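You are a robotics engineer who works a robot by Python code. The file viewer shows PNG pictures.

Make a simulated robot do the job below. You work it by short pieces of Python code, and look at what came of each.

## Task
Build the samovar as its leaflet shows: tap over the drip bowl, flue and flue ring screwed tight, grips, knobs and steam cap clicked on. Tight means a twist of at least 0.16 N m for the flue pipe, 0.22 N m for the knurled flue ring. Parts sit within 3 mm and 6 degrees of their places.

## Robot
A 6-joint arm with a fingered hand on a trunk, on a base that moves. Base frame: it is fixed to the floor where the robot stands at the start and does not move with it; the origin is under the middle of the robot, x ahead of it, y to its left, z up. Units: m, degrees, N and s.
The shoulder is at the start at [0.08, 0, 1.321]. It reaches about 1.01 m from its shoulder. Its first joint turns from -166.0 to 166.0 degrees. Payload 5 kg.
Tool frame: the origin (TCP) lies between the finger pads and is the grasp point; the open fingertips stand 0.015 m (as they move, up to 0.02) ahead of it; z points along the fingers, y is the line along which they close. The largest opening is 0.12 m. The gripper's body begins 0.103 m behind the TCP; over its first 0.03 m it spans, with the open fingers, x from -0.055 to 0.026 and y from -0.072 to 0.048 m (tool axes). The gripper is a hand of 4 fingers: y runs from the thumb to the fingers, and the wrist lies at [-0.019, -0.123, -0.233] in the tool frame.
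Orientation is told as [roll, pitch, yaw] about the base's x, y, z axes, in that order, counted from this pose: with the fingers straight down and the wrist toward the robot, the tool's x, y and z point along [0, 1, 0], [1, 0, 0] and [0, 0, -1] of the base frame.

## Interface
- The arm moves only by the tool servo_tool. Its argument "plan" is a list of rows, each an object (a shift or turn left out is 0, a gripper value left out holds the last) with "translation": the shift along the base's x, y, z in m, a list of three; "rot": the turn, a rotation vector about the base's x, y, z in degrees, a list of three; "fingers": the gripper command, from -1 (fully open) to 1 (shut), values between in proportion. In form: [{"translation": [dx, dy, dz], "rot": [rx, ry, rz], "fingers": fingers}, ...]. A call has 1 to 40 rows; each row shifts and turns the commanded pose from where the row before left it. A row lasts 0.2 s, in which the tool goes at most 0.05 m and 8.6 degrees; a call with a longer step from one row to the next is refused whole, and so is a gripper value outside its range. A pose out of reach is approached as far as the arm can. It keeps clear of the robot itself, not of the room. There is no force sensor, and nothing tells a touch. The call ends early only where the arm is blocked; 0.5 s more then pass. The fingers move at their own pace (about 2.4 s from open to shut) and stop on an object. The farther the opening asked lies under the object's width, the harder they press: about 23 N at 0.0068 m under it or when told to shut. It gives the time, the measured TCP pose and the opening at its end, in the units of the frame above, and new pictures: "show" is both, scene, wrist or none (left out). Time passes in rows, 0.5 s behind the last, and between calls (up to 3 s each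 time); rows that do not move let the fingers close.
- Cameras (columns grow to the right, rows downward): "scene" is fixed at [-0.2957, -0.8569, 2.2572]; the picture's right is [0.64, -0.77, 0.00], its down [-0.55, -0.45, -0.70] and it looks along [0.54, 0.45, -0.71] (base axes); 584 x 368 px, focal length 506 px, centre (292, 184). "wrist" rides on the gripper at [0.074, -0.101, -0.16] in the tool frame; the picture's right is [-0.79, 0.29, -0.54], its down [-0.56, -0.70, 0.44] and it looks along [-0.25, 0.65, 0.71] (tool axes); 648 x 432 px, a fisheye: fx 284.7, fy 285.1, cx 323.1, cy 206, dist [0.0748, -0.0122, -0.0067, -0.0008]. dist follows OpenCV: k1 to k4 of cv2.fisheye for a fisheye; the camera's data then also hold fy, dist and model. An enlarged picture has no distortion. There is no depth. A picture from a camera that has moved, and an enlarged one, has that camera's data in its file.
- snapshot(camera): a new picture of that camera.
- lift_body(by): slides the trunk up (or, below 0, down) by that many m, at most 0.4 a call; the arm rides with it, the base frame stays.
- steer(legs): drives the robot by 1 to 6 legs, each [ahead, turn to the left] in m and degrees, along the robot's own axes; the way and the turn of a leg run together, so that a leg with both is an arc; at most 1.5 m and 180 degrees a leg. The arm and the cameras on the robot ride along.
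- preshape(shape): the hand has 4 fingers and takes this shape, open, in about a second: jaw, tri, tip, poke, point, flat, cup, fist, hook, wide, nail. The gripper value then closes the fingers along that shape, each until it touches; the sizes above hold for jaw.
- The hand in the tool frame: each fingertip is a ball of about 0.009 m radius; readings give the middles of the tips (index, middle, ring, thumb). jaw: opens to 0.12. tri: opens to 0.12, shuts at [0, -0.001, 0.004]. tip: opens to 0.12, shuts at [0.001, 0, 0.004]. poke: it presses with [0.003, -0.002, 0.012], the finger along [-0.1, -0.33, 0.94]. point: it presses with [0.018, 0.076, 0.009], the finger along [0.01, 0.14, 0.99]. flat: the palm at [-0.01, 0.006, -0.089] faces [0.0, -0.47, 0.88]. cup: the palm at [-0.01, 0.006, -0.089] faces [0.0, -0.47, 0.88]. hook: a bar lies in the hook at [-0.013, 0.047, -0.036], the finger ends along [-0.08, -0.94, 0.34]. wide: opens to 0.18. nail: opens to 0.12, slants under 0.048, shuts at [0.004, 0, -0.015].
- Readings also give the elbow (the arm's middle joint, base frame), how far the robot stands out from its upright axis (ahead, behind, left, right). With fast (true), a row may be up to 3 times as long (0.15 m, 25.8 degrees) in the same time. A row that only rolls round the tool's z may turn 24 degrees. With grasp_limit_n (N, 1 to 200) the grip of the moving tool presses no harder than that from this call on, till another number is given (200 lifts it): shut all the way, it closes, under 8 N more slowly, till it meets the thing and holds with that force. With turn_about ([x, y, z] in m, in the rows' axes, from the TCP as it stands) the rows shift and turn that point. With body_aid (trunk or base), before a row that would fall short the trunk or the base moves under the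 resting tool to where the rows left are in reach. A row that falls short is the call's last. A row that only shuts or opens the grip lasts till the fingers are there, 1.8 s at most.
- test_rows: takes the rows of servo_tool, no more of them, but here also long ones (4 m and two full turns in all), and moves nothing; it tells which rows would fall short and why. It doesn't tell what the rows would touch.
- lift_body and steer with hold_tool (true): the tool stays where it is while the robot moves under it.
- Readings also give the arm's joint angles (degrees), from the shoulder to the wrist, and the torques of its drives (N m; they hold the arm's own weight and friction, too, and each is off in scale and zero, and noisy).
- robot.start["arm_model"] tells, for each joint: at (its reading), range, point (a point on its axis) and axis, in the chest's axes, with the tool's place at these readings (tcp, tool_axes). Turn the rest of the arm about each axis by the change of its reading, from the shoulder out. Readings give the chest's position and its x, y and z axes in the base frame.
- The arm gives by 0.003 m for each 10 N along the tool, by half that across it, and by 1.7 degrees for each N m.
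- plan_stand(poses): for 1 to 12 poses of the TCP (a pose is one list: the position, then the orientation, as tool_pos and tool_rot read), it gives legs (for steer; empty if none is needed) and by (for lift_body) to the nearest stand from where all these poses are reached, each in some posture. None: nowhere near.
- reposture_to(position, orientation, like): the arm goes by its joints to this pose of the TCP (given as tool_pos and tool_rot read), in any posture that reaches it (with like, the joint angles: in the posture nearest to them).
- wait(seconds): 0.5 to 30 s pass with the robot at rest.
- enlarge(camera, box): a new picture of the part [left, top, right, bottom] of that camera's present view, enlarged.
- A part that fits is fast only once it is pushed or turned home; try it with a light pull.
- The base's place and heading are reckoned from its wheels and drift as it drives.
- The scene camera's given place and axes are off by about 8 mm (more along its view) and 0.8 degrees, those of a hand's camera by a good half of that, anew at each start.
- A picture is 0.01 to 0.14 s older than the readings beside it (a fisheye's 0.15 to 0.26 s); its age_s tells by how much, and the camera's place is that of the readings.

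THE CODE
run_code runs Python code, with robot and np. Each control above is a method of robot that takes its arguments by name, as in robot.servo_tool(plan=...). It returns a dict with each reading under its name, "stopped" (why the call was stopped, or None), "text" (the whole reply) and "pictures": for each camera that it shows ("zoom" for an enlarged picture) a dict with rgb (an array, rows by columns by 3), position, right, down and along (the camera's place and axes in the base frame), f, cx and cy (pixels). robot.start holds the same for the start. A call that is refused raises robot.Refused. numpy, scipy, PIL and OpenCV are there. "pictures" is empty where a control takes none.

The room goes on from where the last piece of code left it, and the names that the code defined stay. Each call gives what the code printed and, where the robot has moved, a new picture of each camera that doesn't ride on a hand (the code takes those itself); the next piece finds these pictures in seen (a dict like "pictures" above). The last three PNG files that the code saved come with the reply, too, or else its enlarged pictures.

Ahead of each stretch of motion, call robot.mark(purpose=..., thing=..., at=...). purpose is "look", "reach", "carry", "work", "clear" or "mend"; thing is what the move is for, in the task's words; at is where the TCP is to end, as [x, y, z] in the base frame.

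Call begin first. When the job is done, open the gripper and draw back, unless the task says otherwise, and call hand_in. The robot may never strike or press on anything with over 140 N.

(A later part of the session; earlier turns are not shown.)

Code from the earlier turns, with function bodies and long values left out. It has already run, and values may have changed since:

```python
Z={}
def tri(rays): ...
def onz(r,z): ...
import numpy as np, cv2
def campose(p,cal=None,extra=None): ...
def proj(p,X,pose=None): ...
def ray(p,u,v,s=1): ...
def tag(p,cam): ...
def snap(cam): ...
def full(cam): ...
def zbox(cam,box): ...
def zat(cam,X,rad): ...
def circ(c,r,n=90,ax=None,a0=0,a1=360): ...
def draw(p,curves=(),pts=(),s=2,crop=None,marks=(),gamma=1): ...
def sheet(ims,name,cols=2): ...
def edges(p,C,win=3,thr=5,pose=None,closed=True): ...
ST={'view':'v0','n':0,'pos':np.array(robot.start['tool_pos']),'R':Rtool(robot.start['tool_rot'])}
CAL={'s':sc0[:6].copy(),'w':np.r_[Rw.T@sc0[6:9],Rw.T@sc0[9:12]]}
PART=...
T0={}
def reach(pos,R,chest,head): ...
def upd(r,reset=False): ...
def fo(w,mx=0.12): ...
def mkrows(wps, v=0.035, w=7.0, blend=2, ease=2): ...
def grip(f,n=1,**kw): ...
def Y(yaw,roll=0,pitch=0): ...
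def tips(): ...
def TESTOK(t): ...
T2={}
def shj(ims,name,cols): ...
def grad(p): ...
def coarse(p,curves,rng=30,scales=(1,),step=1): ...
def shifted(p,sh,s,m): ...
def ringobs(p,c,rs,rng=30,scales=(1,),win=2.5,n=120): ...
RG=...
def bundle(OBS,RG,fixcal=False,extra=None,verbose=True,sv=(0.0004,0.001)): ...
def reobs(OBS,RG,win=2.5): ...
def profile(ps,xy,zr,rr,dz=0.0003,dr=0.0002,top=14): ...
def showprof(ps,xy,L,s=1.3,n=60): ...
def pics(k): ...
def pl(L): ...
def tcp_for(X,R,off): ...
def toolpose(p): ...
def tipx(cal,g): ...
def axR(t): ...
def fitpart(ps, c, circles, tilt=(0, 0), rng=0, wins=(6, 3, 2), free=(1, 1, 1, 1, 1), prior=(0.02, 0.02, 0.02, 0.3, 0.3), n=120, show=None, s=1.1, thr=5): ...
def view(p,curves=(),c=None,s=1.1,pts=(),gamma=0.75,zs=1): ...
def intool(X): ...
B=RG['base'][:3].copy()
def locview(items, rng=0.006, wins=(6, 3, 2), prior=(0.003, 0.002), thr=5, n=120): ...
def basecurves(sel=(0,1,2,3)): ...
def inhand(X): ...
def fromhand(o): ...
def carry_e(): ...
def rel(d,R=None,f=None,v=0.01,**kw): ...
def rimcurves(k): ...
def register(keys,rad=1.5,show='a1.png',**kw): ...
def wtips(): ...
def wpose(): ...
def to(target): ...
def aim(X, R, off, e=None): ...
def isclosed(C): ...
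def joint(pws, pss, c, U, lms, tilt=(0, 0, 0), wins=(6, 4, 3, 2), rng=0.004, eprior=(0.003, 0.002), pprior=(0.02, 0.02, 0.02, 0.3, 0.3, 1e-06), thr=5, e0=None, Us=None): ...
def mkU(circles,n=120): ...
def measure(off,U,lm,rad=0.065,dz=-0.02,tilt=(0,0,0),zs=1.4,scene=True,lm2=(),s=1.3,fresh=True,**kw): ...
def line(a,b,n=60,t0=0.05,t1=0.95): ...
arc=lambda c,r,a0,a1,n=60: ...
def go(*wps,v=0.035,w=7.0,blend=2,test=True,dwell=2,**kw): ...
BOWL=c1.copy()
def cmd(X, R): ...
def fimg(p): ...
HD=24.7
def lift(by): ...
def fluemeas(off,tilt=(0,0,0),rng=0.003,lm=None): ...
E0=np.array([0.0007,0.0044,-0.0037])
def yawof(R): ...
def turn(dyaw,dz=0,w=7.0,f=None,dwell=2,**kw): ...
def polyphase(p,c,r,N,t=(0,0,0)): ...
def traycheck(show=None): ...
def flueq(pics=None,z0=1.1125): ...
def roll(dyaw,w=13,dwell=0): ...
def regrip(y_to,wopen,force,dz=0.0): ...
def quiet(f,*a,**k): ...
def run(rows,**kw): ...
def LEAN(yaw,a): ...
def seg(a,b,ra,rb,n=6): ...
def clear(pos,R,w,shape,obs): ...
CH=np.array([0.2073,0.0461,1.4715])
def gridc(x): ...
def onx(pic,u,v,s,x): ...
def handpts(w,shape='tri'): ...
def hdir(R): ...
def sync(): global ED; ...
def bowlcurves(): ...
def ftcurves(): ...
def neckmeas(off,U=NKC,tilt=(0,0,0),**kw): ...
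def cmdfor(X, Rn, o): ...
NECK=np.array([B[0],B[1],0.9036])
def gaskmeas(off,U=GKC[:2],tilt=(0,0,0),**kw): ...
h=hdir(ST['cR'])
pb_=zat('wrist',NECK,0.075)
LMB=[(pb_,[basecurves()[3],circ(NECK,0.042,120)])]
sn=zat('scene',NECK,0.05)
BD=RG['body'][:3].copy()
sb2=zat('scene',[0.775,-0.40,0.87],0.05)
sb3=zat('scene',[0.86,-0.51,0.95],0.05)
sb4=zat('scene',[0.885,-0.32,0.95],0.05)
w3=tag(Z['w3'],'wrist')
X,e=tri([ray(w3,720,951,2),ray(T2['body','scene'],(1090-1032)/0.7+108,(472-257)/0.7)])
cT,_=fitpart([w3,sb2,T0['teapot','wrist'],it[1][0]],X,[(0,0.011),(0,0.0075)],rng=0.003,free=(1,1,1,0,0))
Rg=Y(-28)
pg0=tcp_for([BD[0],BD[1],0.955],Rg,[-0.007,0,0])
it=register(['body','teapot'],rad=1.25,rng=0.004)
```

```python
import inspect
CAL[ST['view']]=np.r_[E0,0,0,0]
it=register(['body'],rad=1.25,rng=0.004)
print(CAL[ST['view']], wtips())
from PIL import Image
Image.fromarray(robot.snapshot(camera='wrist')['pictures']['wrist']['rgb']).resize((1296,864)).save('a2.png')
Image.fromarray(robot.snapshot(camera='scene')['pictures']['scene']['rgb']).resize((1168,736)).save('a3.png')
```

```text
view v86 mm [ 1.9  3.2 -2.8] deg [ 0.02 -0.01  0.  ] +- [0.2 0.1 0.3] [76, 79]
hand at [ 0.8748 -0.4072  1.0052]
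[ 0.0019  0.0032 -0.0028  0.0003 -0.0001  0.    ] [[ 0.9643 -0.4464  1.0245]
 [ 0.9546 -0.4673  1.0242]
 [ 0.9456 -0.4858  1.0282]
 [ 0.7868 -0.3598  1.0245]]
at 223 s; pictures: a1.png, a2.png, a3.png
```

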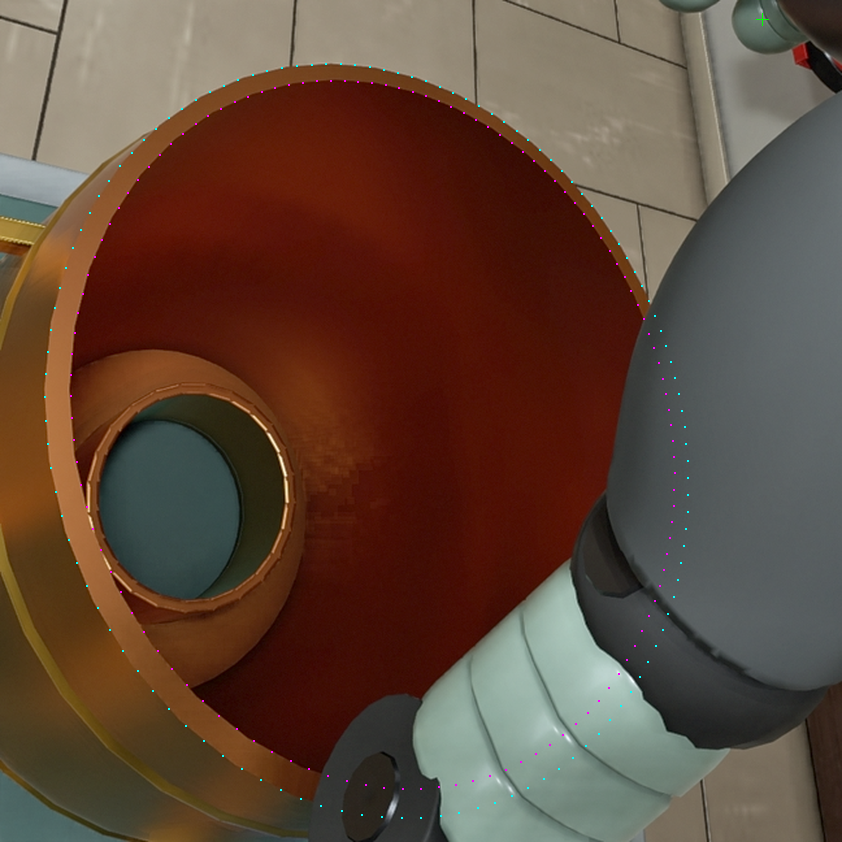

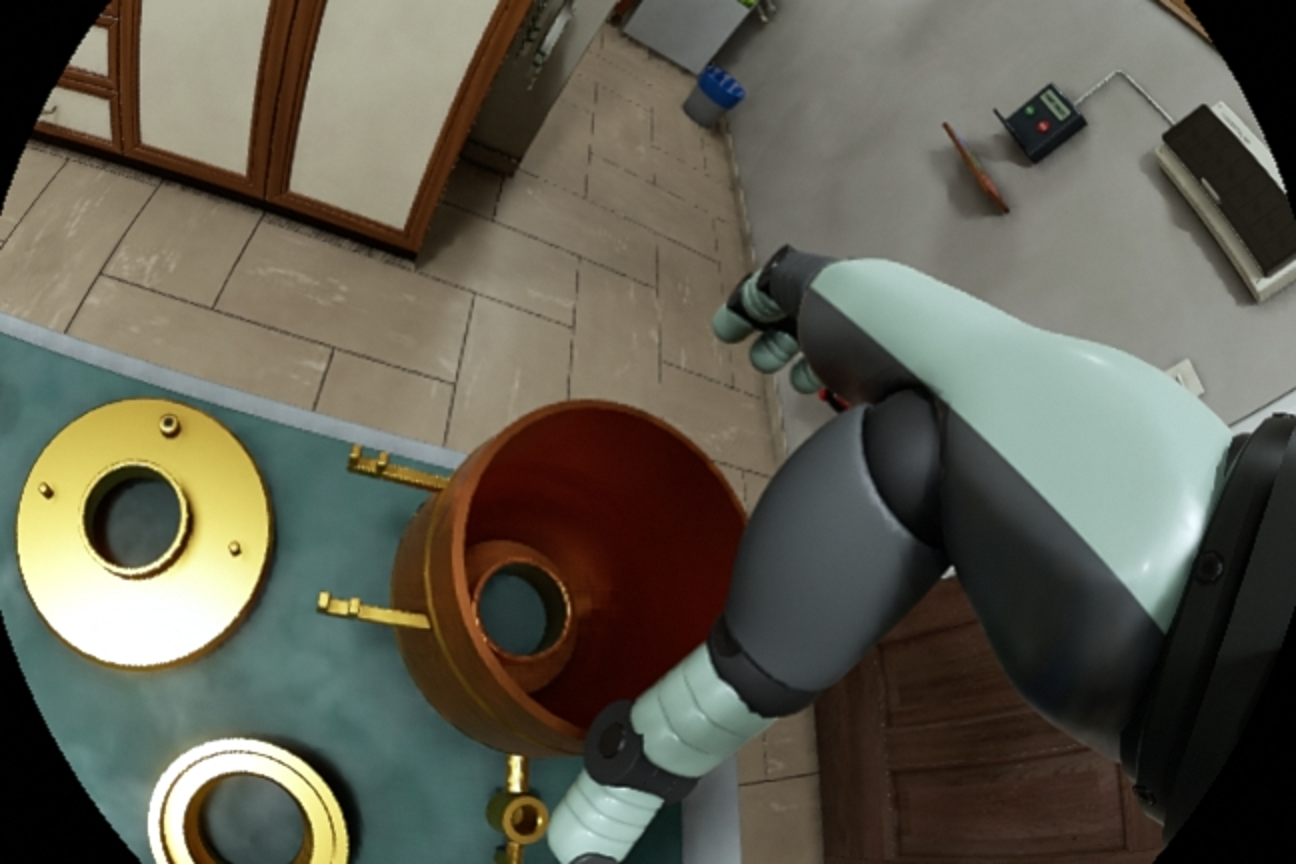

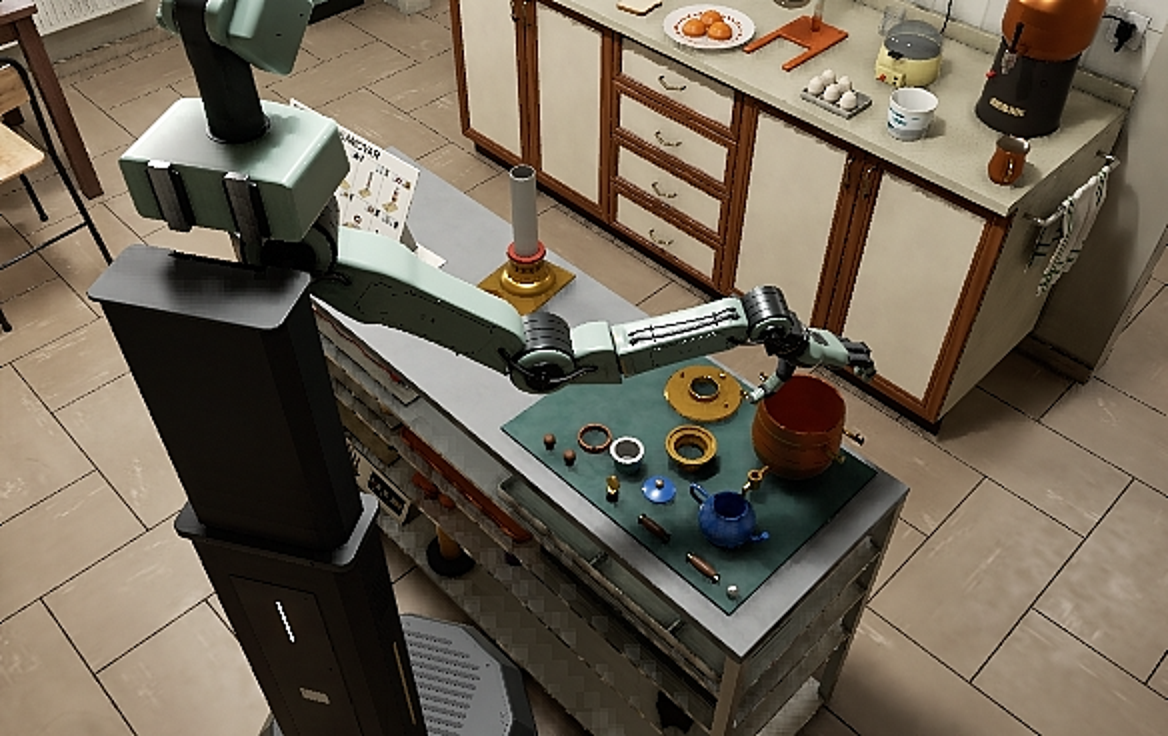

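```python
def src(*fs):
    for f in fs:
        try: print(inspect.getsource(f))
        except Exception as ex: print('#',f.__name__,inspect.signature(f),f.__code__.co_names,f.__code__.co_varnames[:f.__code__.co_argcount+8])
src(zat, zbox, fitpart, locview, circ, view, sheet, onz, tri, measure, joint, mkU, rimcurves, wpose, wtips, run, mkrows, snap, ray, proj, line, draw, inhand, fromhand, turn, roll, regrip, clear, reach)
print(RG, PART)
```

```text
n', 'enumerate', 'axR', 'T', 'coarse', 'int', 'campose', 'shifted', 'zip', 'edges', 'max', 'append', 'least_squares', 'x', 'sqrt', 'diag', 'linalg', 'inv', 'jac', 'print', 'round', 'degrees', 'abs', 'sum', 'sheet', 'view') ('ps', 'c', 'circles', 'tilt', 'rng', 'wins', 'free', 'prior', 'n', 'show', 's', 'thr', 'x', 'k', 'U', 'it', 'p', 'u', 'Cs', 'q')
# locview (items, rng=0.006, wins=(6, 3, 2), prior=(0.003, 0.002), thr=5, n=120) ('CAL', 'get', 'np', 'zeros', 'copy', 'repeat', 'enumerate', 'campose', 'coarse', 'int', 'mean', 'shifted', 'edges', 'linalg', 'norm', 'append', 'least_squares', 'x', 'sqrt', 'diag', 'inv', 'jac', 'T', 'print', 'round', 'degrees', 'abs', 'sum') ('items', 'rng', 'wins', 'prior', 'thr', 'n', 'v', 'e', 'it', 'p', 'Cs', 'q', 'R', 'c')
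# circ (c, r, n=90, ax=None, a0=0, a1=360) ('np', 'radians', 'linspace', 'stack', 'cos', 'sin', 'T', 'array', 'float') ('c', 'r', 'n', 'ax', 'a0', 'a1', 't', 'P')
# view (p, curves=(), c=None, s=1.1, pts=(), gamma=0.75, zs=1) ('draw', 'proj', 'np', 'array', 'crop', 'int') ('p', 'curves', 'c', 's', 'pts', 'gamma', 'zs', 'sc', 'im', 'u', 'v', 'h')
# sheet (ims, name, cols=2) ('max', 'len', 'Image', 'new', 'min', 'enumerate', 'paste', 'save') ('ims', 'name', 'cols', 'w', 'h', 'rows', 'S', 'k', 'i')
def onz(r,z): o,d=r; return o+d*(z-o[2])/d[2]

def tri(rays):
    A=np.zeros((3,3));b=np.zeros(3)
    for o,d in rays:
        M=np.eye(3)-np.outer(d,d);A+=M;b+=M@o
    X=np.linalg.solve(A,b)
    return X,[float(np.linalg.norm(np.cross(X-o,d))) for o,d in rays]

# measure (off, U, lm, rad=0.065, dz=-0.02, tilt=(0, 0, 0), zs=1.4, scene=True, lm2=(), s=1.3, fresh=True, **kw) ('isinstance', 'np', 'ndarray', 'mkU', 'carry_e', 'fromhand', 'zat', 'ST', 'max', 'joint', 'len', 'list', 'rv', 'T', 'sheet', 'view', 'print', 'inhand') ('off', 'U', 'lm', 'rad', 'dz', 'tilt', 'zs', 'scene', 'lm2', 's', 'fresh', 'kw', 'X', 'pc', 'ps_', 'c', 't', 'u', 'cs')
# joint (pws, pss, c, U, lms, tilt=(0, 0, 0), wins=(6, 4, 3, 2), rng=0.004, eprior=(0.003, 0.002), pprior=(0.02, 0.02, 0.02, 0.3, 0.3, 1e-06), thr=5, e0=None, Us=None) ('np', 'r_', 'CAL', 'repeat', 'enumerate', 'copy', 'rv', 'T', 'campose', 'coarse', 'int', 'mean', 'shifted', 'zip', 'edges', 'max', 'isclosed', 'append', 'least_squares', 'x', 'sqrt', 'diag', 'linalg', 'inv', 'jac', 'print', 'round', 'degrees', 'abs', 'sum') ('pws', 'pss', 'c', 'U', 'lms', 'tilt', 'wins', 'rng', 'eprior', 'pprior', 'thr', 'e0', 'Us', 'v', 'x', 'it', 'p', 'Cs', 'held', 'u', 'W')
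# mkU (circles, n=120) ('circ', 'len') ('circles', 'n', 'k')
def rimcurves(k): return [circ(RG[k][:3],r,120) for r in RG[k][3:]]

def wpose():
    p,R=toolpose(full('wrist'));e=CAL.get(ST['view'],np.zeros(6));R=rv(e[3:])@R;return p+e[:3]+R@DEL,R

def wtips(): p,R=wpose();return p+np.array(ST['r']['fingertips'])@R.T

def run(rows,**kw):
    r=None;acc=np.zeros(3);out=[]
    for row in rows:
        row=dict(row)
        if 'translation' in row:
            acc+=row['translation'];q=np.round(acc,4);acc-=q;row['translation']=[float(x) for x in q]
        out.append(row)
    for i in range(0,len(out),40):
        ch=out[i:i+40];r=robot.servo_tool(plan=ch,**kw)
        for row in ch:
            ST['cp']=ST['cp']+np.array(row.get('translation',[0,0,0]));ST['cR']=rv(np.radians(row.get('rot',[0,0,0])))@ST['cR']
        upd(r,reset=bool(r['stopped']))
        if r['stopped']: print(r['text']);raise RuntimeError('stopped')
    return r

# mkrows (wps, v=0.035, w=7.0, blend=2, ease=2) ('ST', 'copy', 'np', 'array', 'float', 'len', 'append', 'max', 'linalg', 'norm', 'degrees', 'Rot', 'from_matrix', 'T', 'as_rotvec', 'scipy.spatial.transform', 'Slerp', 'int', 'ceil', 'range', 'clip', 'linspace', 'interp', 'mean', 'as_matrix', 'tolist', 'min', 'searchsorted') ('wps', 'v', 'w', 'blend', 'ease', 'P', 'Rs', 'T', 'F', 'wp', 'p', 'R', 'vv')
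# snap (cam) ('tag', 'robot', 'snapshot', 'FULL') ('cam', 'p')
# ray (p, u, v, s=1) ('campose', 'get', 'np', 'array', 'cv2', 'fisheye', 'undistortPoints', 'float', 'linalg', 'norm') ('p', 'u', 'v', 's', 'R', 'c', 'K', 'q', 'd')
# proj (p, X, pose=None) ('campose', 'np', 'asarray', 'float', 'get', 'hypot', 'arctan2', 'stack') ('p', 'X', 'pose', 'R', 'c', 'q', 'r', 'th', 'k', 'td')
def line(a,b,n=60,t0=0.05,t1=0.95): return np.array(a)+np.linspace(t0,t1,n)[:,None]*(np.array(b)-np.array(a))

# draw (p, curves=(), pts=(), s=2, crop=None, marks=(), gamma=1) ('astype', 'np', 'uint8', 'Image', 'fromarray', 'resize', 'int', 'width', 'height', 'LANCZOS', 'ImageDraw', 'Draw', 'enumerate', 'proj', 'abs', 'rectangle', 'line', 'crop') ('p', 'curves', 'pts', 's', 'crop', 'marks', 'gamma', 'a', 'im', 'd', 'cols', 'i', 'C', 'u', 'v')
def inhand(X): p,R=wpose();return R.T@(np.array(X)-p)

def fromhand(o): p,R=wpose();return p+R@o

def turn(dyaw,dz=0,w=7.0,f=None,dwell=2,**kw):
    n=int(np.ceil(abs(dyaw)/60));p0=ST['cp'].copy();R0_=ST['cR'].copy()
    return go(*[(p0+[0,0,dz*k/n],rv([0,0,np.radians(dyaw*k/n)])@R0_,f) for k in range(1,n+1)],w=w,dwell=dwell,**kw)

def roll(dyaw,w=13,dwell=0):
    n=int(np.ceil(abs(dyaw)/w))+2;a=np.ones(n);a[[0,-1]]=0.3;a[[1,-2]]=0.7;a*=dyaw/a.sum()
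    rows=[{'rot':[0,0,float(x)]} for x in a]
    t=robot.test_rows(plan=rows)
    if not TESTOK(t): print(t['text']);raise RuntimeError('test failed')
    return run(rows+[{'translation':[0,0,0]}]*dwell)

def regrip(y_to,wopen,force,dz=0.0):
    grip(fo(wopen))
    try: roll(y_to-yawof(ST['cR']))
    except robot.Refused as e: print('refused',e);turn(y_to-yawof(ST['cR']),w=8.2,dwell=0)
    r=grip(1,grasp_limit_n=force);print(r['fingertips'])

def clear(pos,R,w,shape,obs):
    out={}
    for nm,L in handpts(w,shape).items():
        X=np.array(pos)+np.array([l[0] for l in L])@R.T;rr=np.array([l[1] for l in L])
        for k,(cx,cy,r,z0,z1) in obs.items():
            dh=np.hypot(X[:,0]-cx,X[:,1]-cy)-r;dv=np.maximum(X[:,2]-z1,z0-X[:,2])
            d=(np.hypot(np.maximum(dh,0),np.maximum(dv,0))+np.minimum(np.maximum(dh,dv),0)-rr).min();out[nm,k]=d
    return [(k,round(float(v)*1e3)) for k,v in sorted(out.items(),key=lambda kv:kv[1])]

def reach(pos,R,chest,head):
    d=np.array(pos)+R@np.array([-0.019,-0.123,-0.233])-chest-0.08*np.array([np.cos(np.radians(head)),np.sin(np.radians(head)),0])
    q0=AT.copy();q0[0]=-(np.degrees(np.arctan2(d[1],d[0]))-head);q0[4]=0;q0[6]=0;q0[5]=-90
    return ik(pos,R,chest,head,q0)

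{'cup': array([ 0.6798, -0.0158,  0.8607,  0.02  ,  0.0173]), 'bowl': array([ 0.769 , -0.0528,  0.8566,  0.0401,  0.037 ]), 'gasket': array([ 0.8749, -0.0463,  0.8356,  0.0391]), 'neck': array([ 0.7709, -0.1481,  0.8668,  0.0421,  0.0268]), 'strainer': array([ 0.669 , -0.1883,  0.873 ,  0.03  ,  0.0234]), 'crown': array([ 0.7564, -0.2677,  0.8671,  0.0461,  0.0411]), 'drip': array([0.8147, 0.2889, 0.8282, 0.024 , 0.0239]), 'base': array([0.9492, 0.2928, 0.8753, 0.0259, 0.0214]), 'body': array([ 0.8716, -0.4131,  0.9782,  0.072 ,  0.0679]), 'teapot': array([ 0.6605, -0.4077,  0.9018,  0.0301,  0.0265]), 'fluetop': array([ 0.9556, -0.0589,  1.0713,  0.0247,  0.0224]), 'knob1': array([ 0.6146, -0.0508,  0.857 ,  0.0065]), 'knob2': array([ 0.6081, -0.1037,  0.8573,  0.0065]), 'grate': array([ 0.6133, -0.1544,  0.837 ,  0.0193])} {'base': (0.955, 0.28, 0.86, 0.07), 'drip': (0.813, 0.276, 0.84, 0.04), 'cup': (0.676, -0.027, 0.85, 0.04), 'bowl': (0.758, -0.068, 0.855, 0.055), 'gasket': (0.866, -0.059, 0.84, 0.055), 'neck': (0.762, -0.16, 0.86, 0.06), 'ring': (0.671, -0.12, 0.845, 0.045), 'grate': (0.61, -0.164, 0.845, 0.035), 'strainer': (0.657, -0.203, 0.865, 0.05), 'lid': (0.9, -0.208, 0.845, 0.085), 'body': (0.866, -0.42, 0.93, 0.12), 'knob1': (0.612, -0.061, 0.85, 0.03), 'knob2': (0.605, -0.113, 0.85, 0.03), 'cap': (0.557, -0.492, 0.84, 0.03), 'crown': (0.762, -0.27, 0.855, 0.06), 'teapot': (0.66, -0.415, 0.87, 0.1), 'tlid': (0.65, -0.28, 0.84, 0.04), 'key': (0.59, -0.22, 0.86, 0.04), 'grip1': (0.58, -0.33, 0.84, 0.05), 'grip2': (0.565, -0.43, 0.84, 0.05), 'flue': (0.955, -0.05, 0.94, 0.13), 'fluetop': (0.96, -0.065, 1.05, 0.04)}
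at 223 s; pictures: none, as the robot has not moved
```

```python
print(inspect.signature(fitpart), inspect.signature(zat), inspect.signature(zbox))
print(mkU([(0.03,0.01)])[0][:2], mkU([(0.03,0.01,0,90)])[0][[0,-1]])
Z86={}
Z86['lid_w']=zat('wrist',[0.905,-0.2,0.845],0.085)
Z86['lid_s']=zat('scene',[0.905,-0.2,0.845],0.085)
Z86['sleeve_w']=zat('wrist',[0.8716,-0.4131,0.86],0.05)
Z86['body_s']=zat('scene',[0.8716,-0.4131,0.92],0.14)
Z86['fork_w']=zat('wrist',[0.884,-0.315,0.95],0.05)
Z86['full_w']=snap('wrist')
print({k:v['rgb'].shape for k,v in Z86.items()})
sheet([view(Z86[k],s=1.0) for k in ['lid_w','lid_s','sleeve_w','body_s','fork_w']],'a1.png',3)
```

```text
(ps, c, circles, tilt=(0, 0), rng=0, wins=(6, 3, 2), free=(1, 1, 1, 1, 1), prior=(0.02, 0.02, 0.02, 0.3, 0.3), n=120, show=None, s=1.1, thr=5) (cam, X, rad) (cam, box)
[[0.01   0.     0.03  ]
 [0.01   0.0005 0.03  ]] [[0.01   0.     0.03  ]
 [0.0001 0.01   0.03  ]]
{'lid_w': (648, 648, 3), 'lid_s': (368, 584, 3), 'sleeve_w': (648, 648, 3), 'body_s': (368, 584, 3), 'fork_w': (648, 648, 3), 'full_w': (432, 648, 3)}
at 223 s; pictures: a1.png
```

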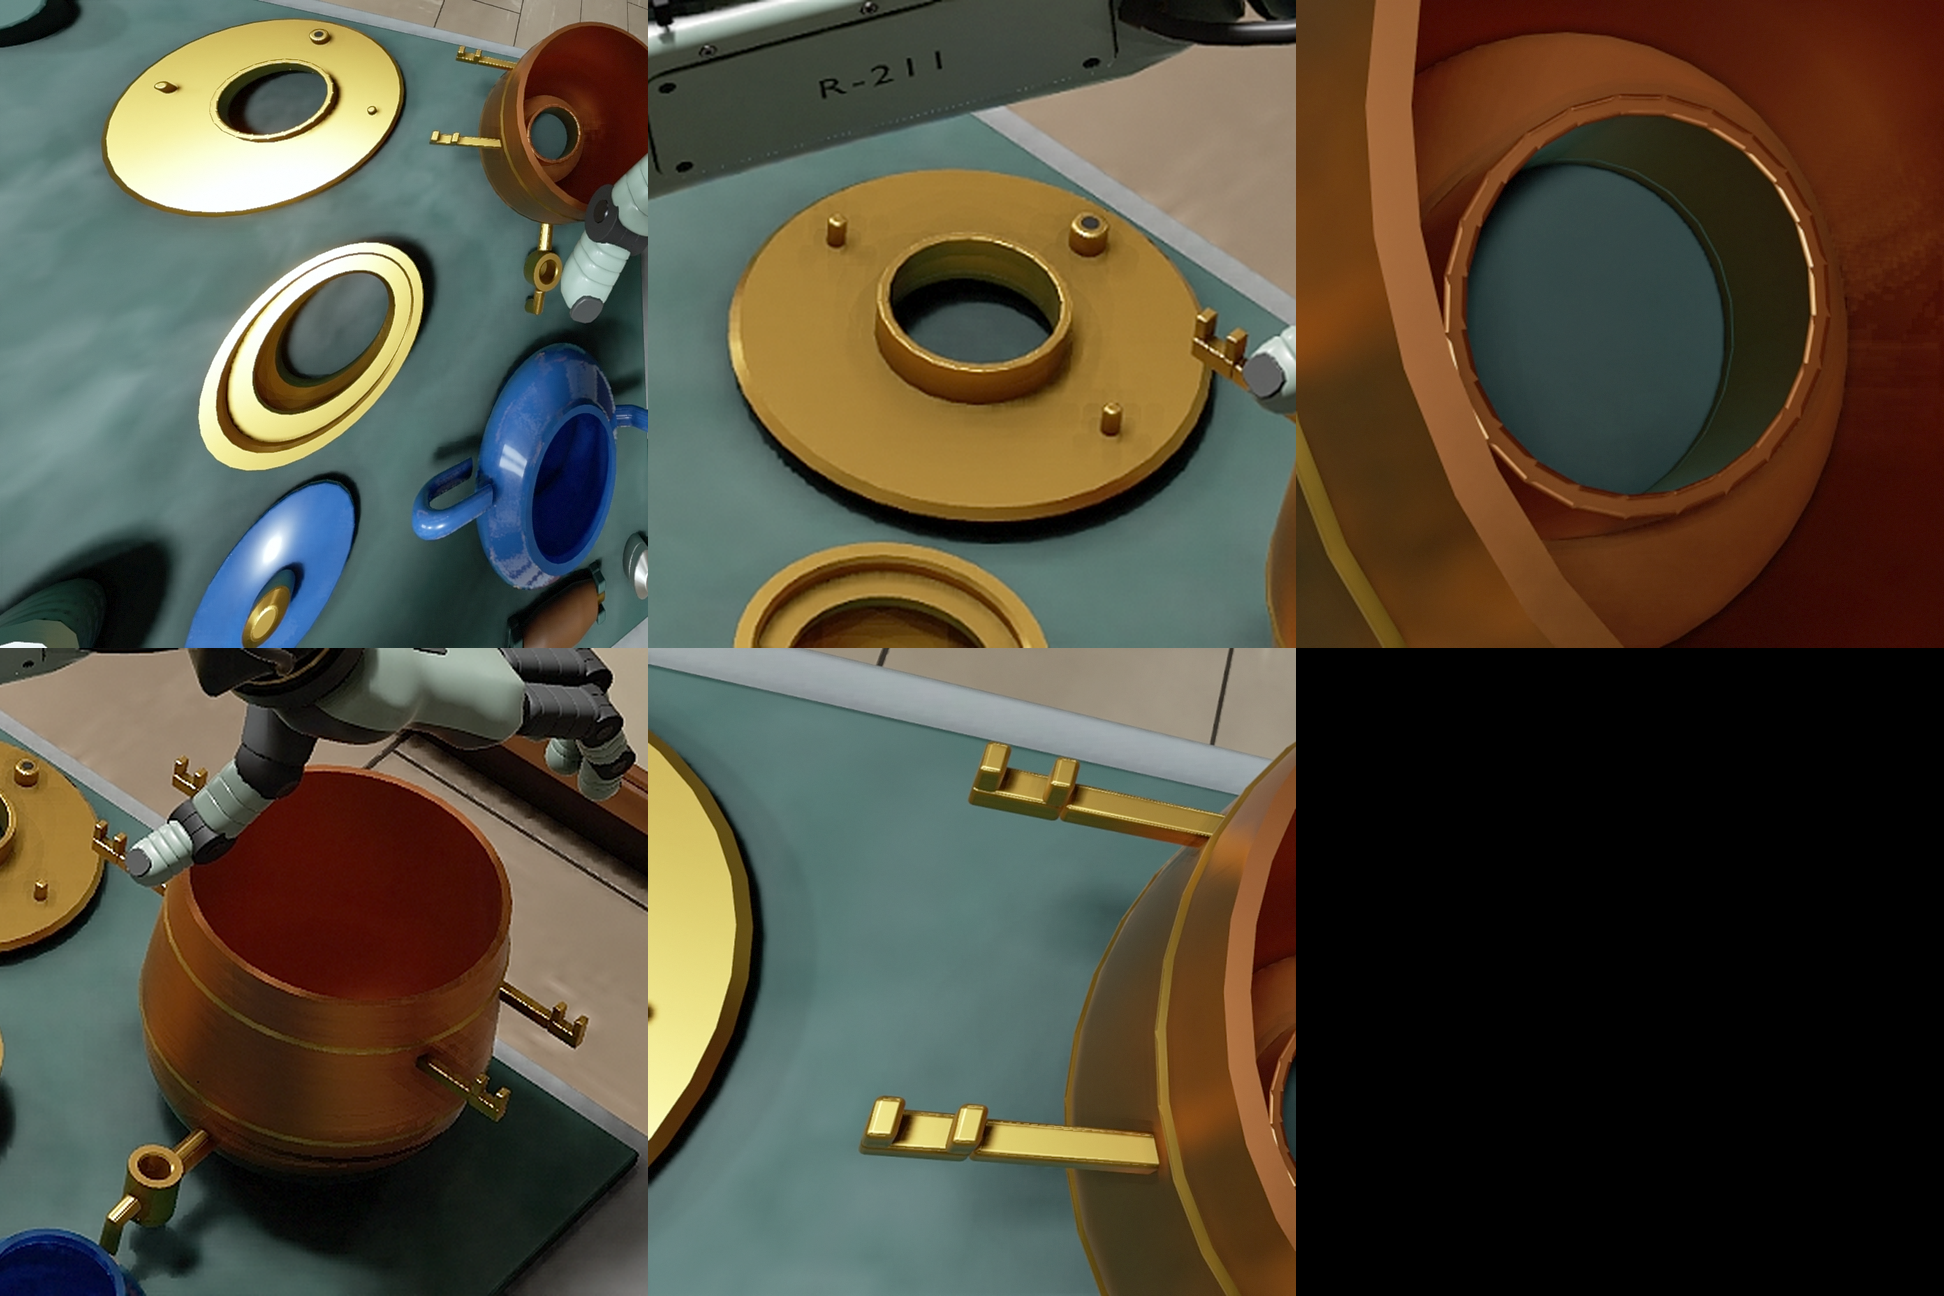

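```python
p=Z86['sleeve_w']
from scipy.optimize import least_squares
def fitcirc_axis(p,uv,cxy,z0,r0):
    rs=[ray(p,u,v) for u,v in uv]
    f=lambda x:[np.hypot(*(onz(r,x[0])[:2]-np.array(cxy)))-x[1] for r in rs]
    s=least_squares(f,[z0,r0]);return s.x,np.round(np.array(f(s.x))*1e3,2)
inner=[(1468-1296,300),(1650-1296,113),(1813-1296,300),(1630-1296,494),(1530-1296,462),(1770-1296,425),(1525-1296,160)]
print(fitcirc_axis(p,inner,BD[:2],0.86,0.027))
outer=[(1446-1296,300),(1650-1296,94),(1832-1296,300),(1630-1296,520),(1775-1296,455)]
print(fitcirc_axis(p,outer,BD[:2],0.86,0.03))
bot=[(1732-1296,330),(1690-1296,220),(1600-1296,163),(1690-1296,450),(1550-1296,162)]
print(fitcirc_axis(p,bot,BD[:2],0.83,0.027))
flo=[(1560-1296,33),(1700-1296,70),(1845-1296,330),(1760-1296,560),(1420-1296,72)]
print(fitcirc_axis(p,flo,BD[:2],0.83,0.04))
print(BD)
```

```text
(array([0.8633, 0.0269]), array([-0.44,  0.19,  0.1 , -0.31,  0.59, -0.34,  0.21]))
(array([0.864 , 0.0298]), array([-0.08, -0.05,  0.02,  0.14, -0.02]))
(array([0.8327, 0.0267]), array([ 0.28, -0.26,  0.11, -0.24,  0.11]))
(array([0.8331, 0.0475]), array([ 0.35,  0.41, -0.03, -1.11,  0.38]))
[ 0.8716 -0.4131  0.9782]
at 223 s; pictures: none, as the robot has not moved
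```

```python
sync()
pg1=pg0+[0,0,0.002]
robot.mark(purpose='reach',thing='body',at=[float(x) for x in pg1])
r=go((to(pg1),Rg,fo(0.172,0.18)),v=0.025,dwell=3)
print(r['fingertips'],r['opening'] if 'opening' in r else list(r.keys()))
carry_e()
it=register(['body'],rad=1.25,rng=0.003)
T=wtips();print(T,np.hypot(*(T[:,:2]-BD[:2]).T))
sheet([view(zat('scene',[0.8716,-0.4131,0.96],0.13),s=1.3,pts=T)],'a2.png',1)
```

```text
ED [ 3.   1.6 -0.8]
[v87] t=224.7 pos [0.8723, -0.4094, 0.96] rot [0.2, 0.0, -28.3] open 0.1729 | dev mm [ 0.5 -0.9  2.2] deg [ 0.2 -0.1 -0.3] | q [67.9, 44.0, 0.0, 50.4, 10.6, -58.8, -17.7] tq [0.13, 26.06, -0.25, 12.68, 0.57, 1.49, 0.0]  
[[0.0073, 0.0939, -0.0156], [-0.0149, 0.0947, -0.0141], [-0.0366, 0.0962, -0.0199], [0.0005, -0.0957, -0.0163]] 0.1729
view v87 mm [ 2.4  2.1 -1.6] deg [0.02 0.02 0.  ] +- [0.1 0.1 0.2] [79, 71]
hand at [ 0.8747 -0.4075  0.9571]
[[ 0.9609 -0.4455  0.9729]
 [ 0.9511 -0.4654  0.9713]
 [ 0.9421 -0.4853  0.977 ]
 [ 0.7906 -0.3618  0.9732]] [0.095  0.0952 0.101  0.0958]
at 225 s; pictures: scene, a1.png, a2.png
```

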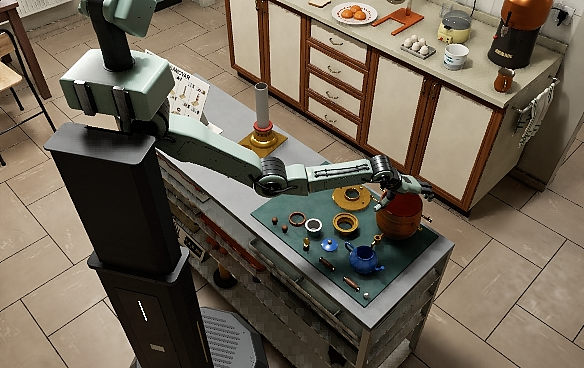

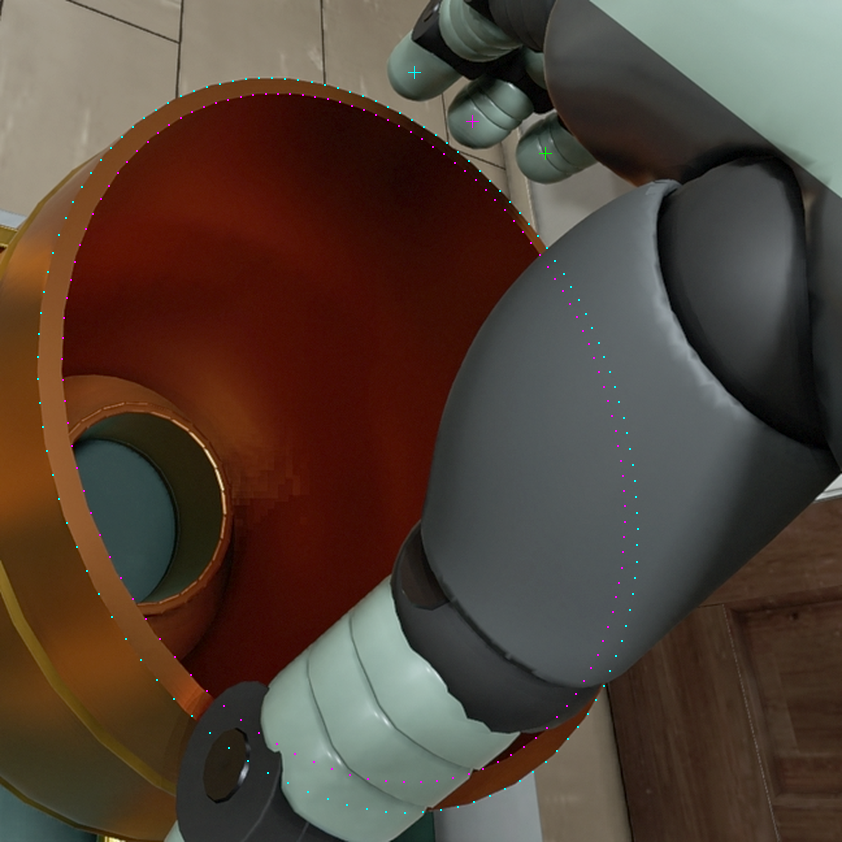

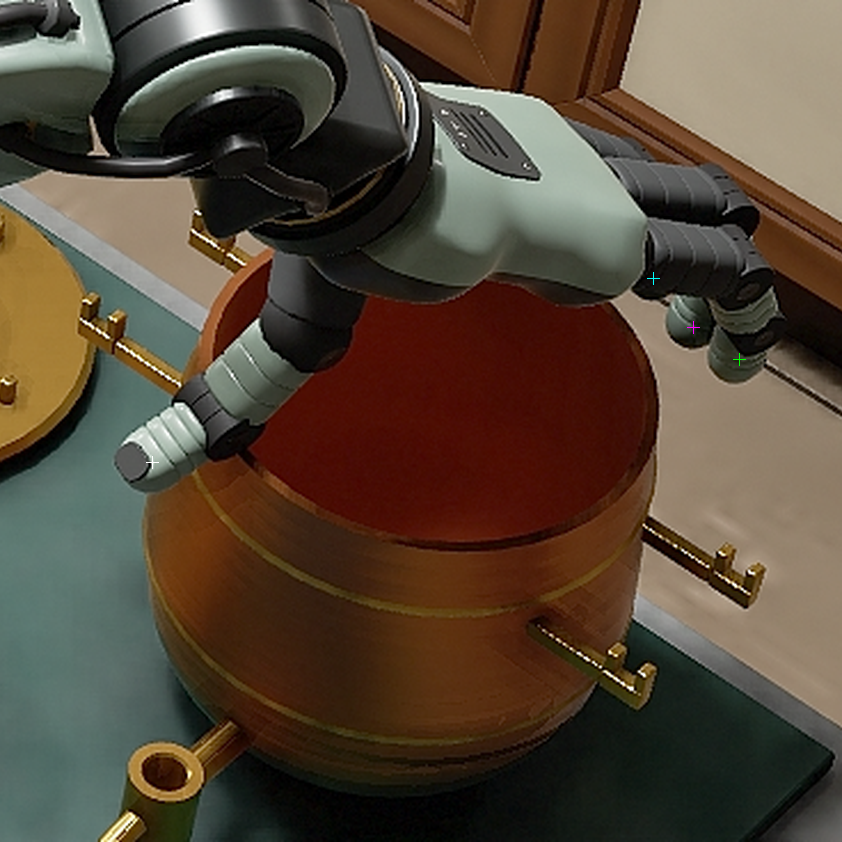

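```python
Xt=fromhand(np.array([0,-0.075,-0.035]))
pa=zat('wrist',Xt,0.045);pb=zat('scene',Xt,0.06)
Xf=fromhand(np.array([-0.015,0.09,-0.04]))
pc_=zat('wrist',Xf,0.06);pd=zat('scene',Xf,0.06)
ims=[view(q,s=1.3,pts=wtips()) for q in (pa,pb,pc_,pd)]
print([i.size for i in ims])
sheet(ims,'a1.png',2)
```

```text
[(842, 842), (842, 842), (842, 842), (842, 842)]
at 225 s; pictures: a1.png
```

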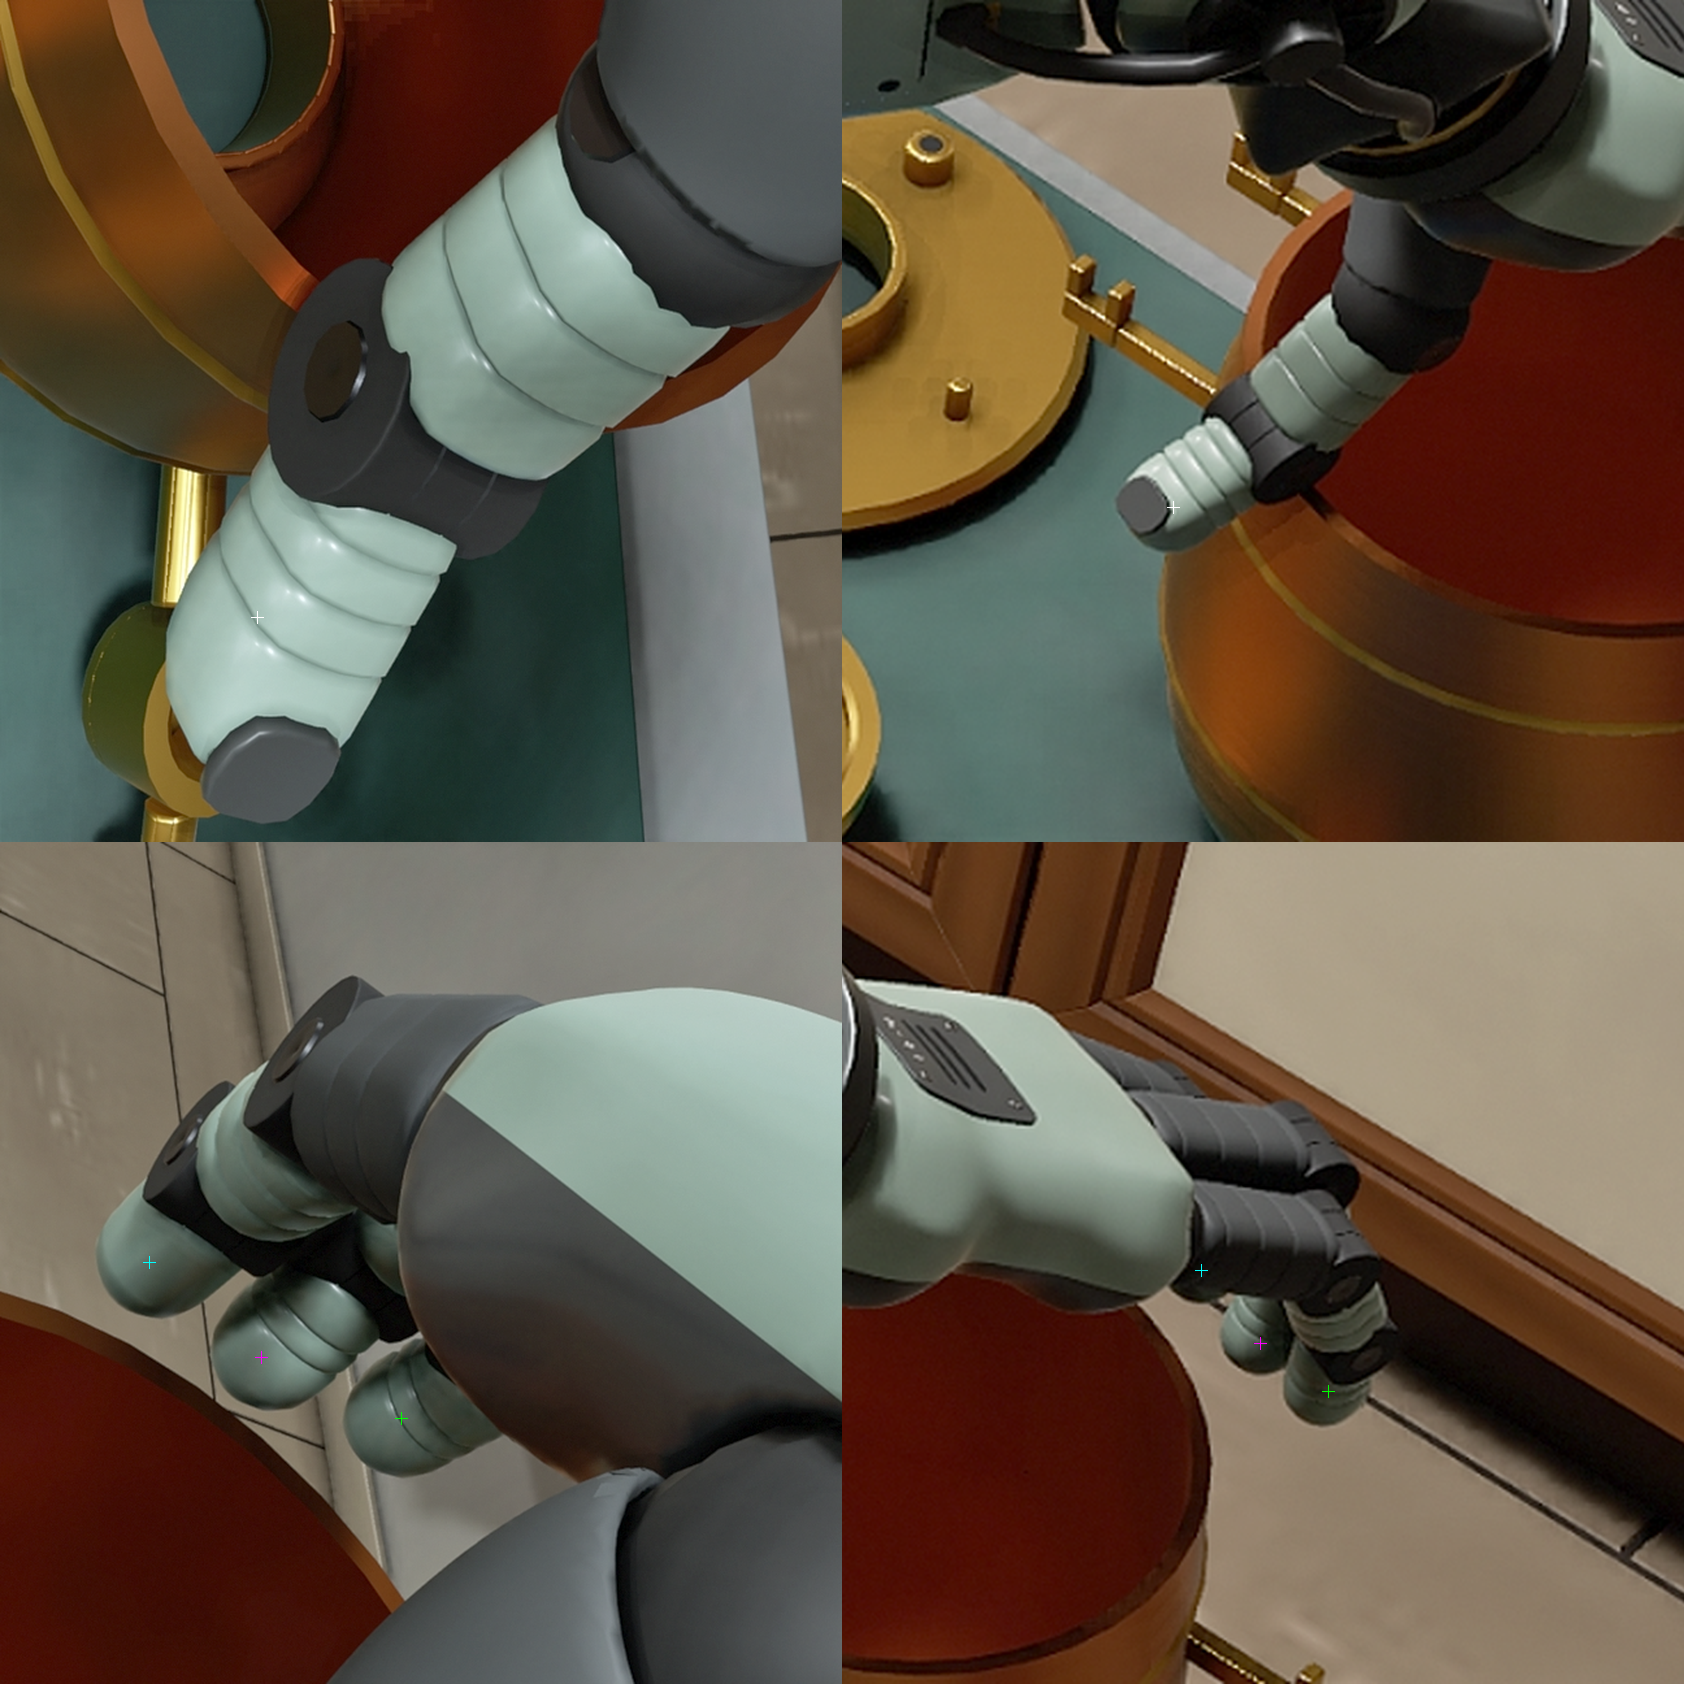

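```python
pw,Rw=wpose()
def onplane_tool(r,x):
    o,d=r;o=Rw.T@(o-pw);d=Rw.T@d
    return o+d*(x-o[0])/d[0]
for x in (0.008,0.010,0.012): print('IP',onplane_tool(ray(pa,335,370,1.3),x),'MCP',onplane_tool(ray(pa,603,110,1.3),x+0.002))
print('nail',onplane_tool(ray(pa,272,770,1.3),0.0))
print(ST['r']['fingertips'])
print('index PIP',onplane_tool(ray(pc_,303,1048-842,1.3),0.0073+0.010),'DIP',onplane_tool(ray(pc_,183,1140-842,1.3),0.0073+0.009))
print('rim in hand',inhand(BD))
```

```text
IP [ 0.008  -0.0756 -0.0307] MCP [ 0.01   -0.055  -0.0691]
IP [ 0.01   -0.0764 -0.0345] MCP [ 0.012  -0.0565 -0.0719]
IP [ 0.012  -0.0772 -0.0383] MCP [ 0.014  -0.0579 -0.0746]
nail [ 0.     -0.1057 -0.0267]
[[0.0073, 0.0939, -0.0156], [-0.0149, 0.0947, -0.0141], [-0.0366, 0.0962, -0.0199], [0.0005, -0.0957, -0.0163]]
index PIP [ 0.0173  0.089  -0.0576] DIP [ 0.0163  0.0971 -0.0321]
rim in hand [-0.0064 -0.0001 -0.0212]
at 225 s; pictures: none, as the robot has not moved
```

```python
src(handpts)
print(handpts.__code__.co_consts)
for w in (0.12,0.08):
    H=handpts(w,'jaw')
    for k,L in H.items(): print(w,k,[np.round(l[0],3).tolist() for l in L][::3])
print(ST['r']['text'])
print(robot.start['text'][:3000])
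```

```text
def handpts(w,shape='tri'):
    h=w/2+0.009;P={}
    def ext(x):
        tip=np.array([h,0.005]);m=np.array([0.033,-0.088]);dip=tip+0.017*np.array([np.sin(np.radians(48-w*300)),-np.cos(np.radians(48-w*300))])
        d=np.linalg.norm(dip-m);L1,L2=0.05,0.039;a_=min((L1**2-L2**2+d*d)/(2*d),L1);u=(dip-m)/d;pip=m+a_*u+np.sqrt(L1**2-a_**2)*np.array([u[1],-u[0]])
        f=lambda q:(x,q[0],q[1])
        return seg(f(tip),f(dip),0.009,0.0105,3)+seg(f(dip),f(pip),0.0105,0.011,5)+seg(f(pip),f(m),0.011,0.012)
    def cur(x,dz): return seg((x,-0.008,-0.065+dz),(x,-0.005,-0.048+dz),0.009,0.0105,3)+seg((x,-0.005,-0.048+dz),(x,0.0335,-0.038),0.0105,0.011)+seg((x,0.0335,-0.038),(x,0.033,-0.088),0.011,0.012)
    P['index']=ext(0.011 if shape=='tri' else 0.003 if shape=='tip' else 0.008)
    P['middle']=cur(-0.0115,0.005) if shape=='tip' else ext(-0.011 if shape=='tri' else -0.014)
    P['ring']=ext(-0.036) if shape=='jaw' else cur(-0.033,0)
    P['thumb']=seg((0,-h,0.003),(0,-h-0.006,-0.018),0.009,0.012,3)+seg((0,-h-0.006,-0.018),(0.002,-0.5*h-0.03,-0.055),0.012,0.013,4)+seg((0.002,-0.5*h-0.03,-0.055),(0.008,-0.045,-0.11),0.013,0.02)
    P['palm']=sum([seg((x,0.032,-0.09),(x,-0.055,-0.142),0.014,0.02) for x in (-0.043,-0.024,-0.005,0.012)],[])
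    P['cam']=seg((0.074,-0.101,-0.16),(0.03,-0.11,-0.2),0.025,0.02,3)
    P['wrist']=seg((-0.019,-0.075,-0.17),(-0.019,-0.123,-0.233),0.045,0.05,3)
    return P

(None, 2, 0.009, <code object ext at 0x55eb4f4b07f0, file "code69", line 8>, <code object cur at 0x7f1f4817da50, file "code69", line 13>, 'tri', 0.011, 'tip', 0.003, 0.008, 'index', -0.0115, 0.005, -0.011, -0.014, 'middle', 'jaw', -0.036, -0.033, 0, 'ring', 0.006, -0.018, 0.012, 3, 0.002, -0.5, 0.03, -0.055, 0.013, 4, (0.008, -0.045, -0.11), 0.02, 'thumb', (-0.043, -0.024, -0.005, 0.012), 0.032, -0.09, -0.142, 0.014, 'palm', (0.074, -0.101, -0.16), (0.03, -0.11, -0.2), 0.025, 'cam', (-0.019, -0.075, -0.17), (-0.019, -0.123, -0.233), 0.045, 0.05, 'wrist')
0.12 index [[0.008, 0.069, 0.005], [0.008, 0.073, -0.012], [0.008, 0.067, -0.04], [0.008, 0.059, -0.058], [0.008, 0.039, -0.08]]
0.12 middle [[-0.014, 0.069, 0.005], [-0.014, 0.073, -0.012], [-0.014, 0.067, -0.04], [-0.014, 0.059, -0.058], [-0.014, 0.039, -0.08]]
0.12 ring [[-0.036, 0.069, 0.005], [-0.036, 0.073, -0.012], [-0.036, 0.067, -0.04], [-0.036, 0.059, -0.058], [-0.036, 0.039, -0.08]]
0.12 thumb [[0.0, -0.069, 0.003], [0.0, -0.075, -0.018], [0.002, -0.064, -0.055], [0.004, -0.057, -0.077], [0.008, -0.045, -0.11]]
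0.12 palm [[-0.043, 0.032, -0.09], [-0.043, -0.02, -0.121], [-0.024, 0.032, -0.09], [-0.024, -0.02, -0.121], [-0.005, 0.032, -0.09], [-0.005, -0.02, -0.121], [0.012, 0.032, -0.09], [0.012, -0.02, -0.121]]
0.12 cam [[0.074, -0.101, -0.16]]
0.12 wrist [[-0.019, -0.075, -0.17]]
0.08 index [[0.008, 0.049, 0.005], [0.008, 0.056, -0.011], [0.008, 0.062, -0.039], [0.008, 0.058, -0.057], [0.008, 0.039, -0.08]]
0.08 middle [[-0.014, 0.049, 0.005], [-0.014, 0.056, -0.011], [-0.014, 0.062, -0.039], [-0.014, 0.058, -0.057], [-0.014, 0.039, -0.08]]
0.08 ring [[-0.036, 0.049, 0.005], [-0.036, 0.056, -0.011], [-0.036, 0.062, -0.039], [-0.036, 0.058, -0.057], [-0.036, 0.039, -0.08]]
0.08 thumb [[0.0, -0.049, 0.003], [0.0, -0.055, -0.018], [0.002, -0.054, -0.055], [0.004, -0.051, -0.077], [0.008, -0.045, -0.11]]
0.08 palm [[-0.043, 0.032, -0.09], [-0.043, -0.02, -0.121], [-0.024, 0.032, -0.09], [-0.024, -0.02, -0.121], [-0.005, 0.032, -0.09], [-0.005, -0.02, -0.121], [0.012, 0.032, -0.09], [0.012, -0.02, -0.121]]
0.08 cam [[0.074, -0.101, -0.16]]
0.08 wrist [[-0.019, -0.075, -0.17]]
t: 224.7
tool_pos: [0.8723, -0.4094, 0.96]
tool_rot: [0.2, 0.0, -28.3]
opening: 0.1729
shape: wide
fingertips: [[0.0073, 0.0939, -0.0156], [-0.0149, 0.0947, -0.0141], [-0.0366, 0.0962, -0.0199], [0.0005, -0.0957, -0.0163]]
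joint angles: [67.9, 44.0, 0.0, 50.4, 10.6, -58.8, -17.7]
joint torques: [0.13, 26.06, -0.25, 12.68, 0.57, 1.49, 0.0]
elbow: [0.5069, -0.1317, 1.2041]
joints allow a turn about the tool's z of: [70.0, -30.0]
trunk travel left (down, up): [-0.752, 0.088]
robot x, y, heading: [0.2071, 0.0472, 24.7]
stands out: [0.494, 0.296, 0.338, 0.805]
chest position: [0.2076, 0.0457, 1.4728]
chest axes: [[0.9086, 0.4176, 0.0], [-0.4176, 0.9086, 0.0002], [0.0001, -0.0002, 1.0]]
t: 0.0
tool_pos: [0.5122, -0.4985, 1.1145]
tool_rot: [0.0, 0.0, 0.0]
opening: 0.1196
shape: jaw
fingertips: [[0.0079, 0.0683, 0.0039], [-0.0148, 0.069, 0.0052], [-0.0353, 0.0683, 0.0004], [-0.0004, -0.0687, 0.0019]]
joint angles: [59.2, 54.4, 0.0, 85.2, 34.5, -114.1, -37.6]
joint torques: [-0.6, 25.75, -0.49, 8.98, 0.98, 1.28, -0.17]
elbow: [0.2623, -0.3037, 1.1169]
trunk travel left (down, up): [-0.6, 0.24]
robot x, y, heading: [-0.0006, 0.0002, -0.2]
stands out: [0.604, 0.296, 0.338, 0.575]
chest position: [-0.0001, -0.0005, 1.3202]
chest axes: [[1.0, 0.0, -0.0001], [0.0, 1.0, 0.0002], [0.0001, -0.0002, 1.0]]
at 225 s; pictures: none, as the robot has not moved
```

```python
p0=robot.start['pictures']['wrist'];pn=snap('wrist')
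a=Image.fromarray(p0['rgb']).crop((220,180,480,432)).resize((910,882),Image.LANCZOS)
b=Image.fromarray(pn['rgb']).crop((220,180,480,432)).resize((910,882),Image.LANCZOS)
sheet([a,b],'a1.png',2)
```

```text
at 225 s; pictures: a1.png
```

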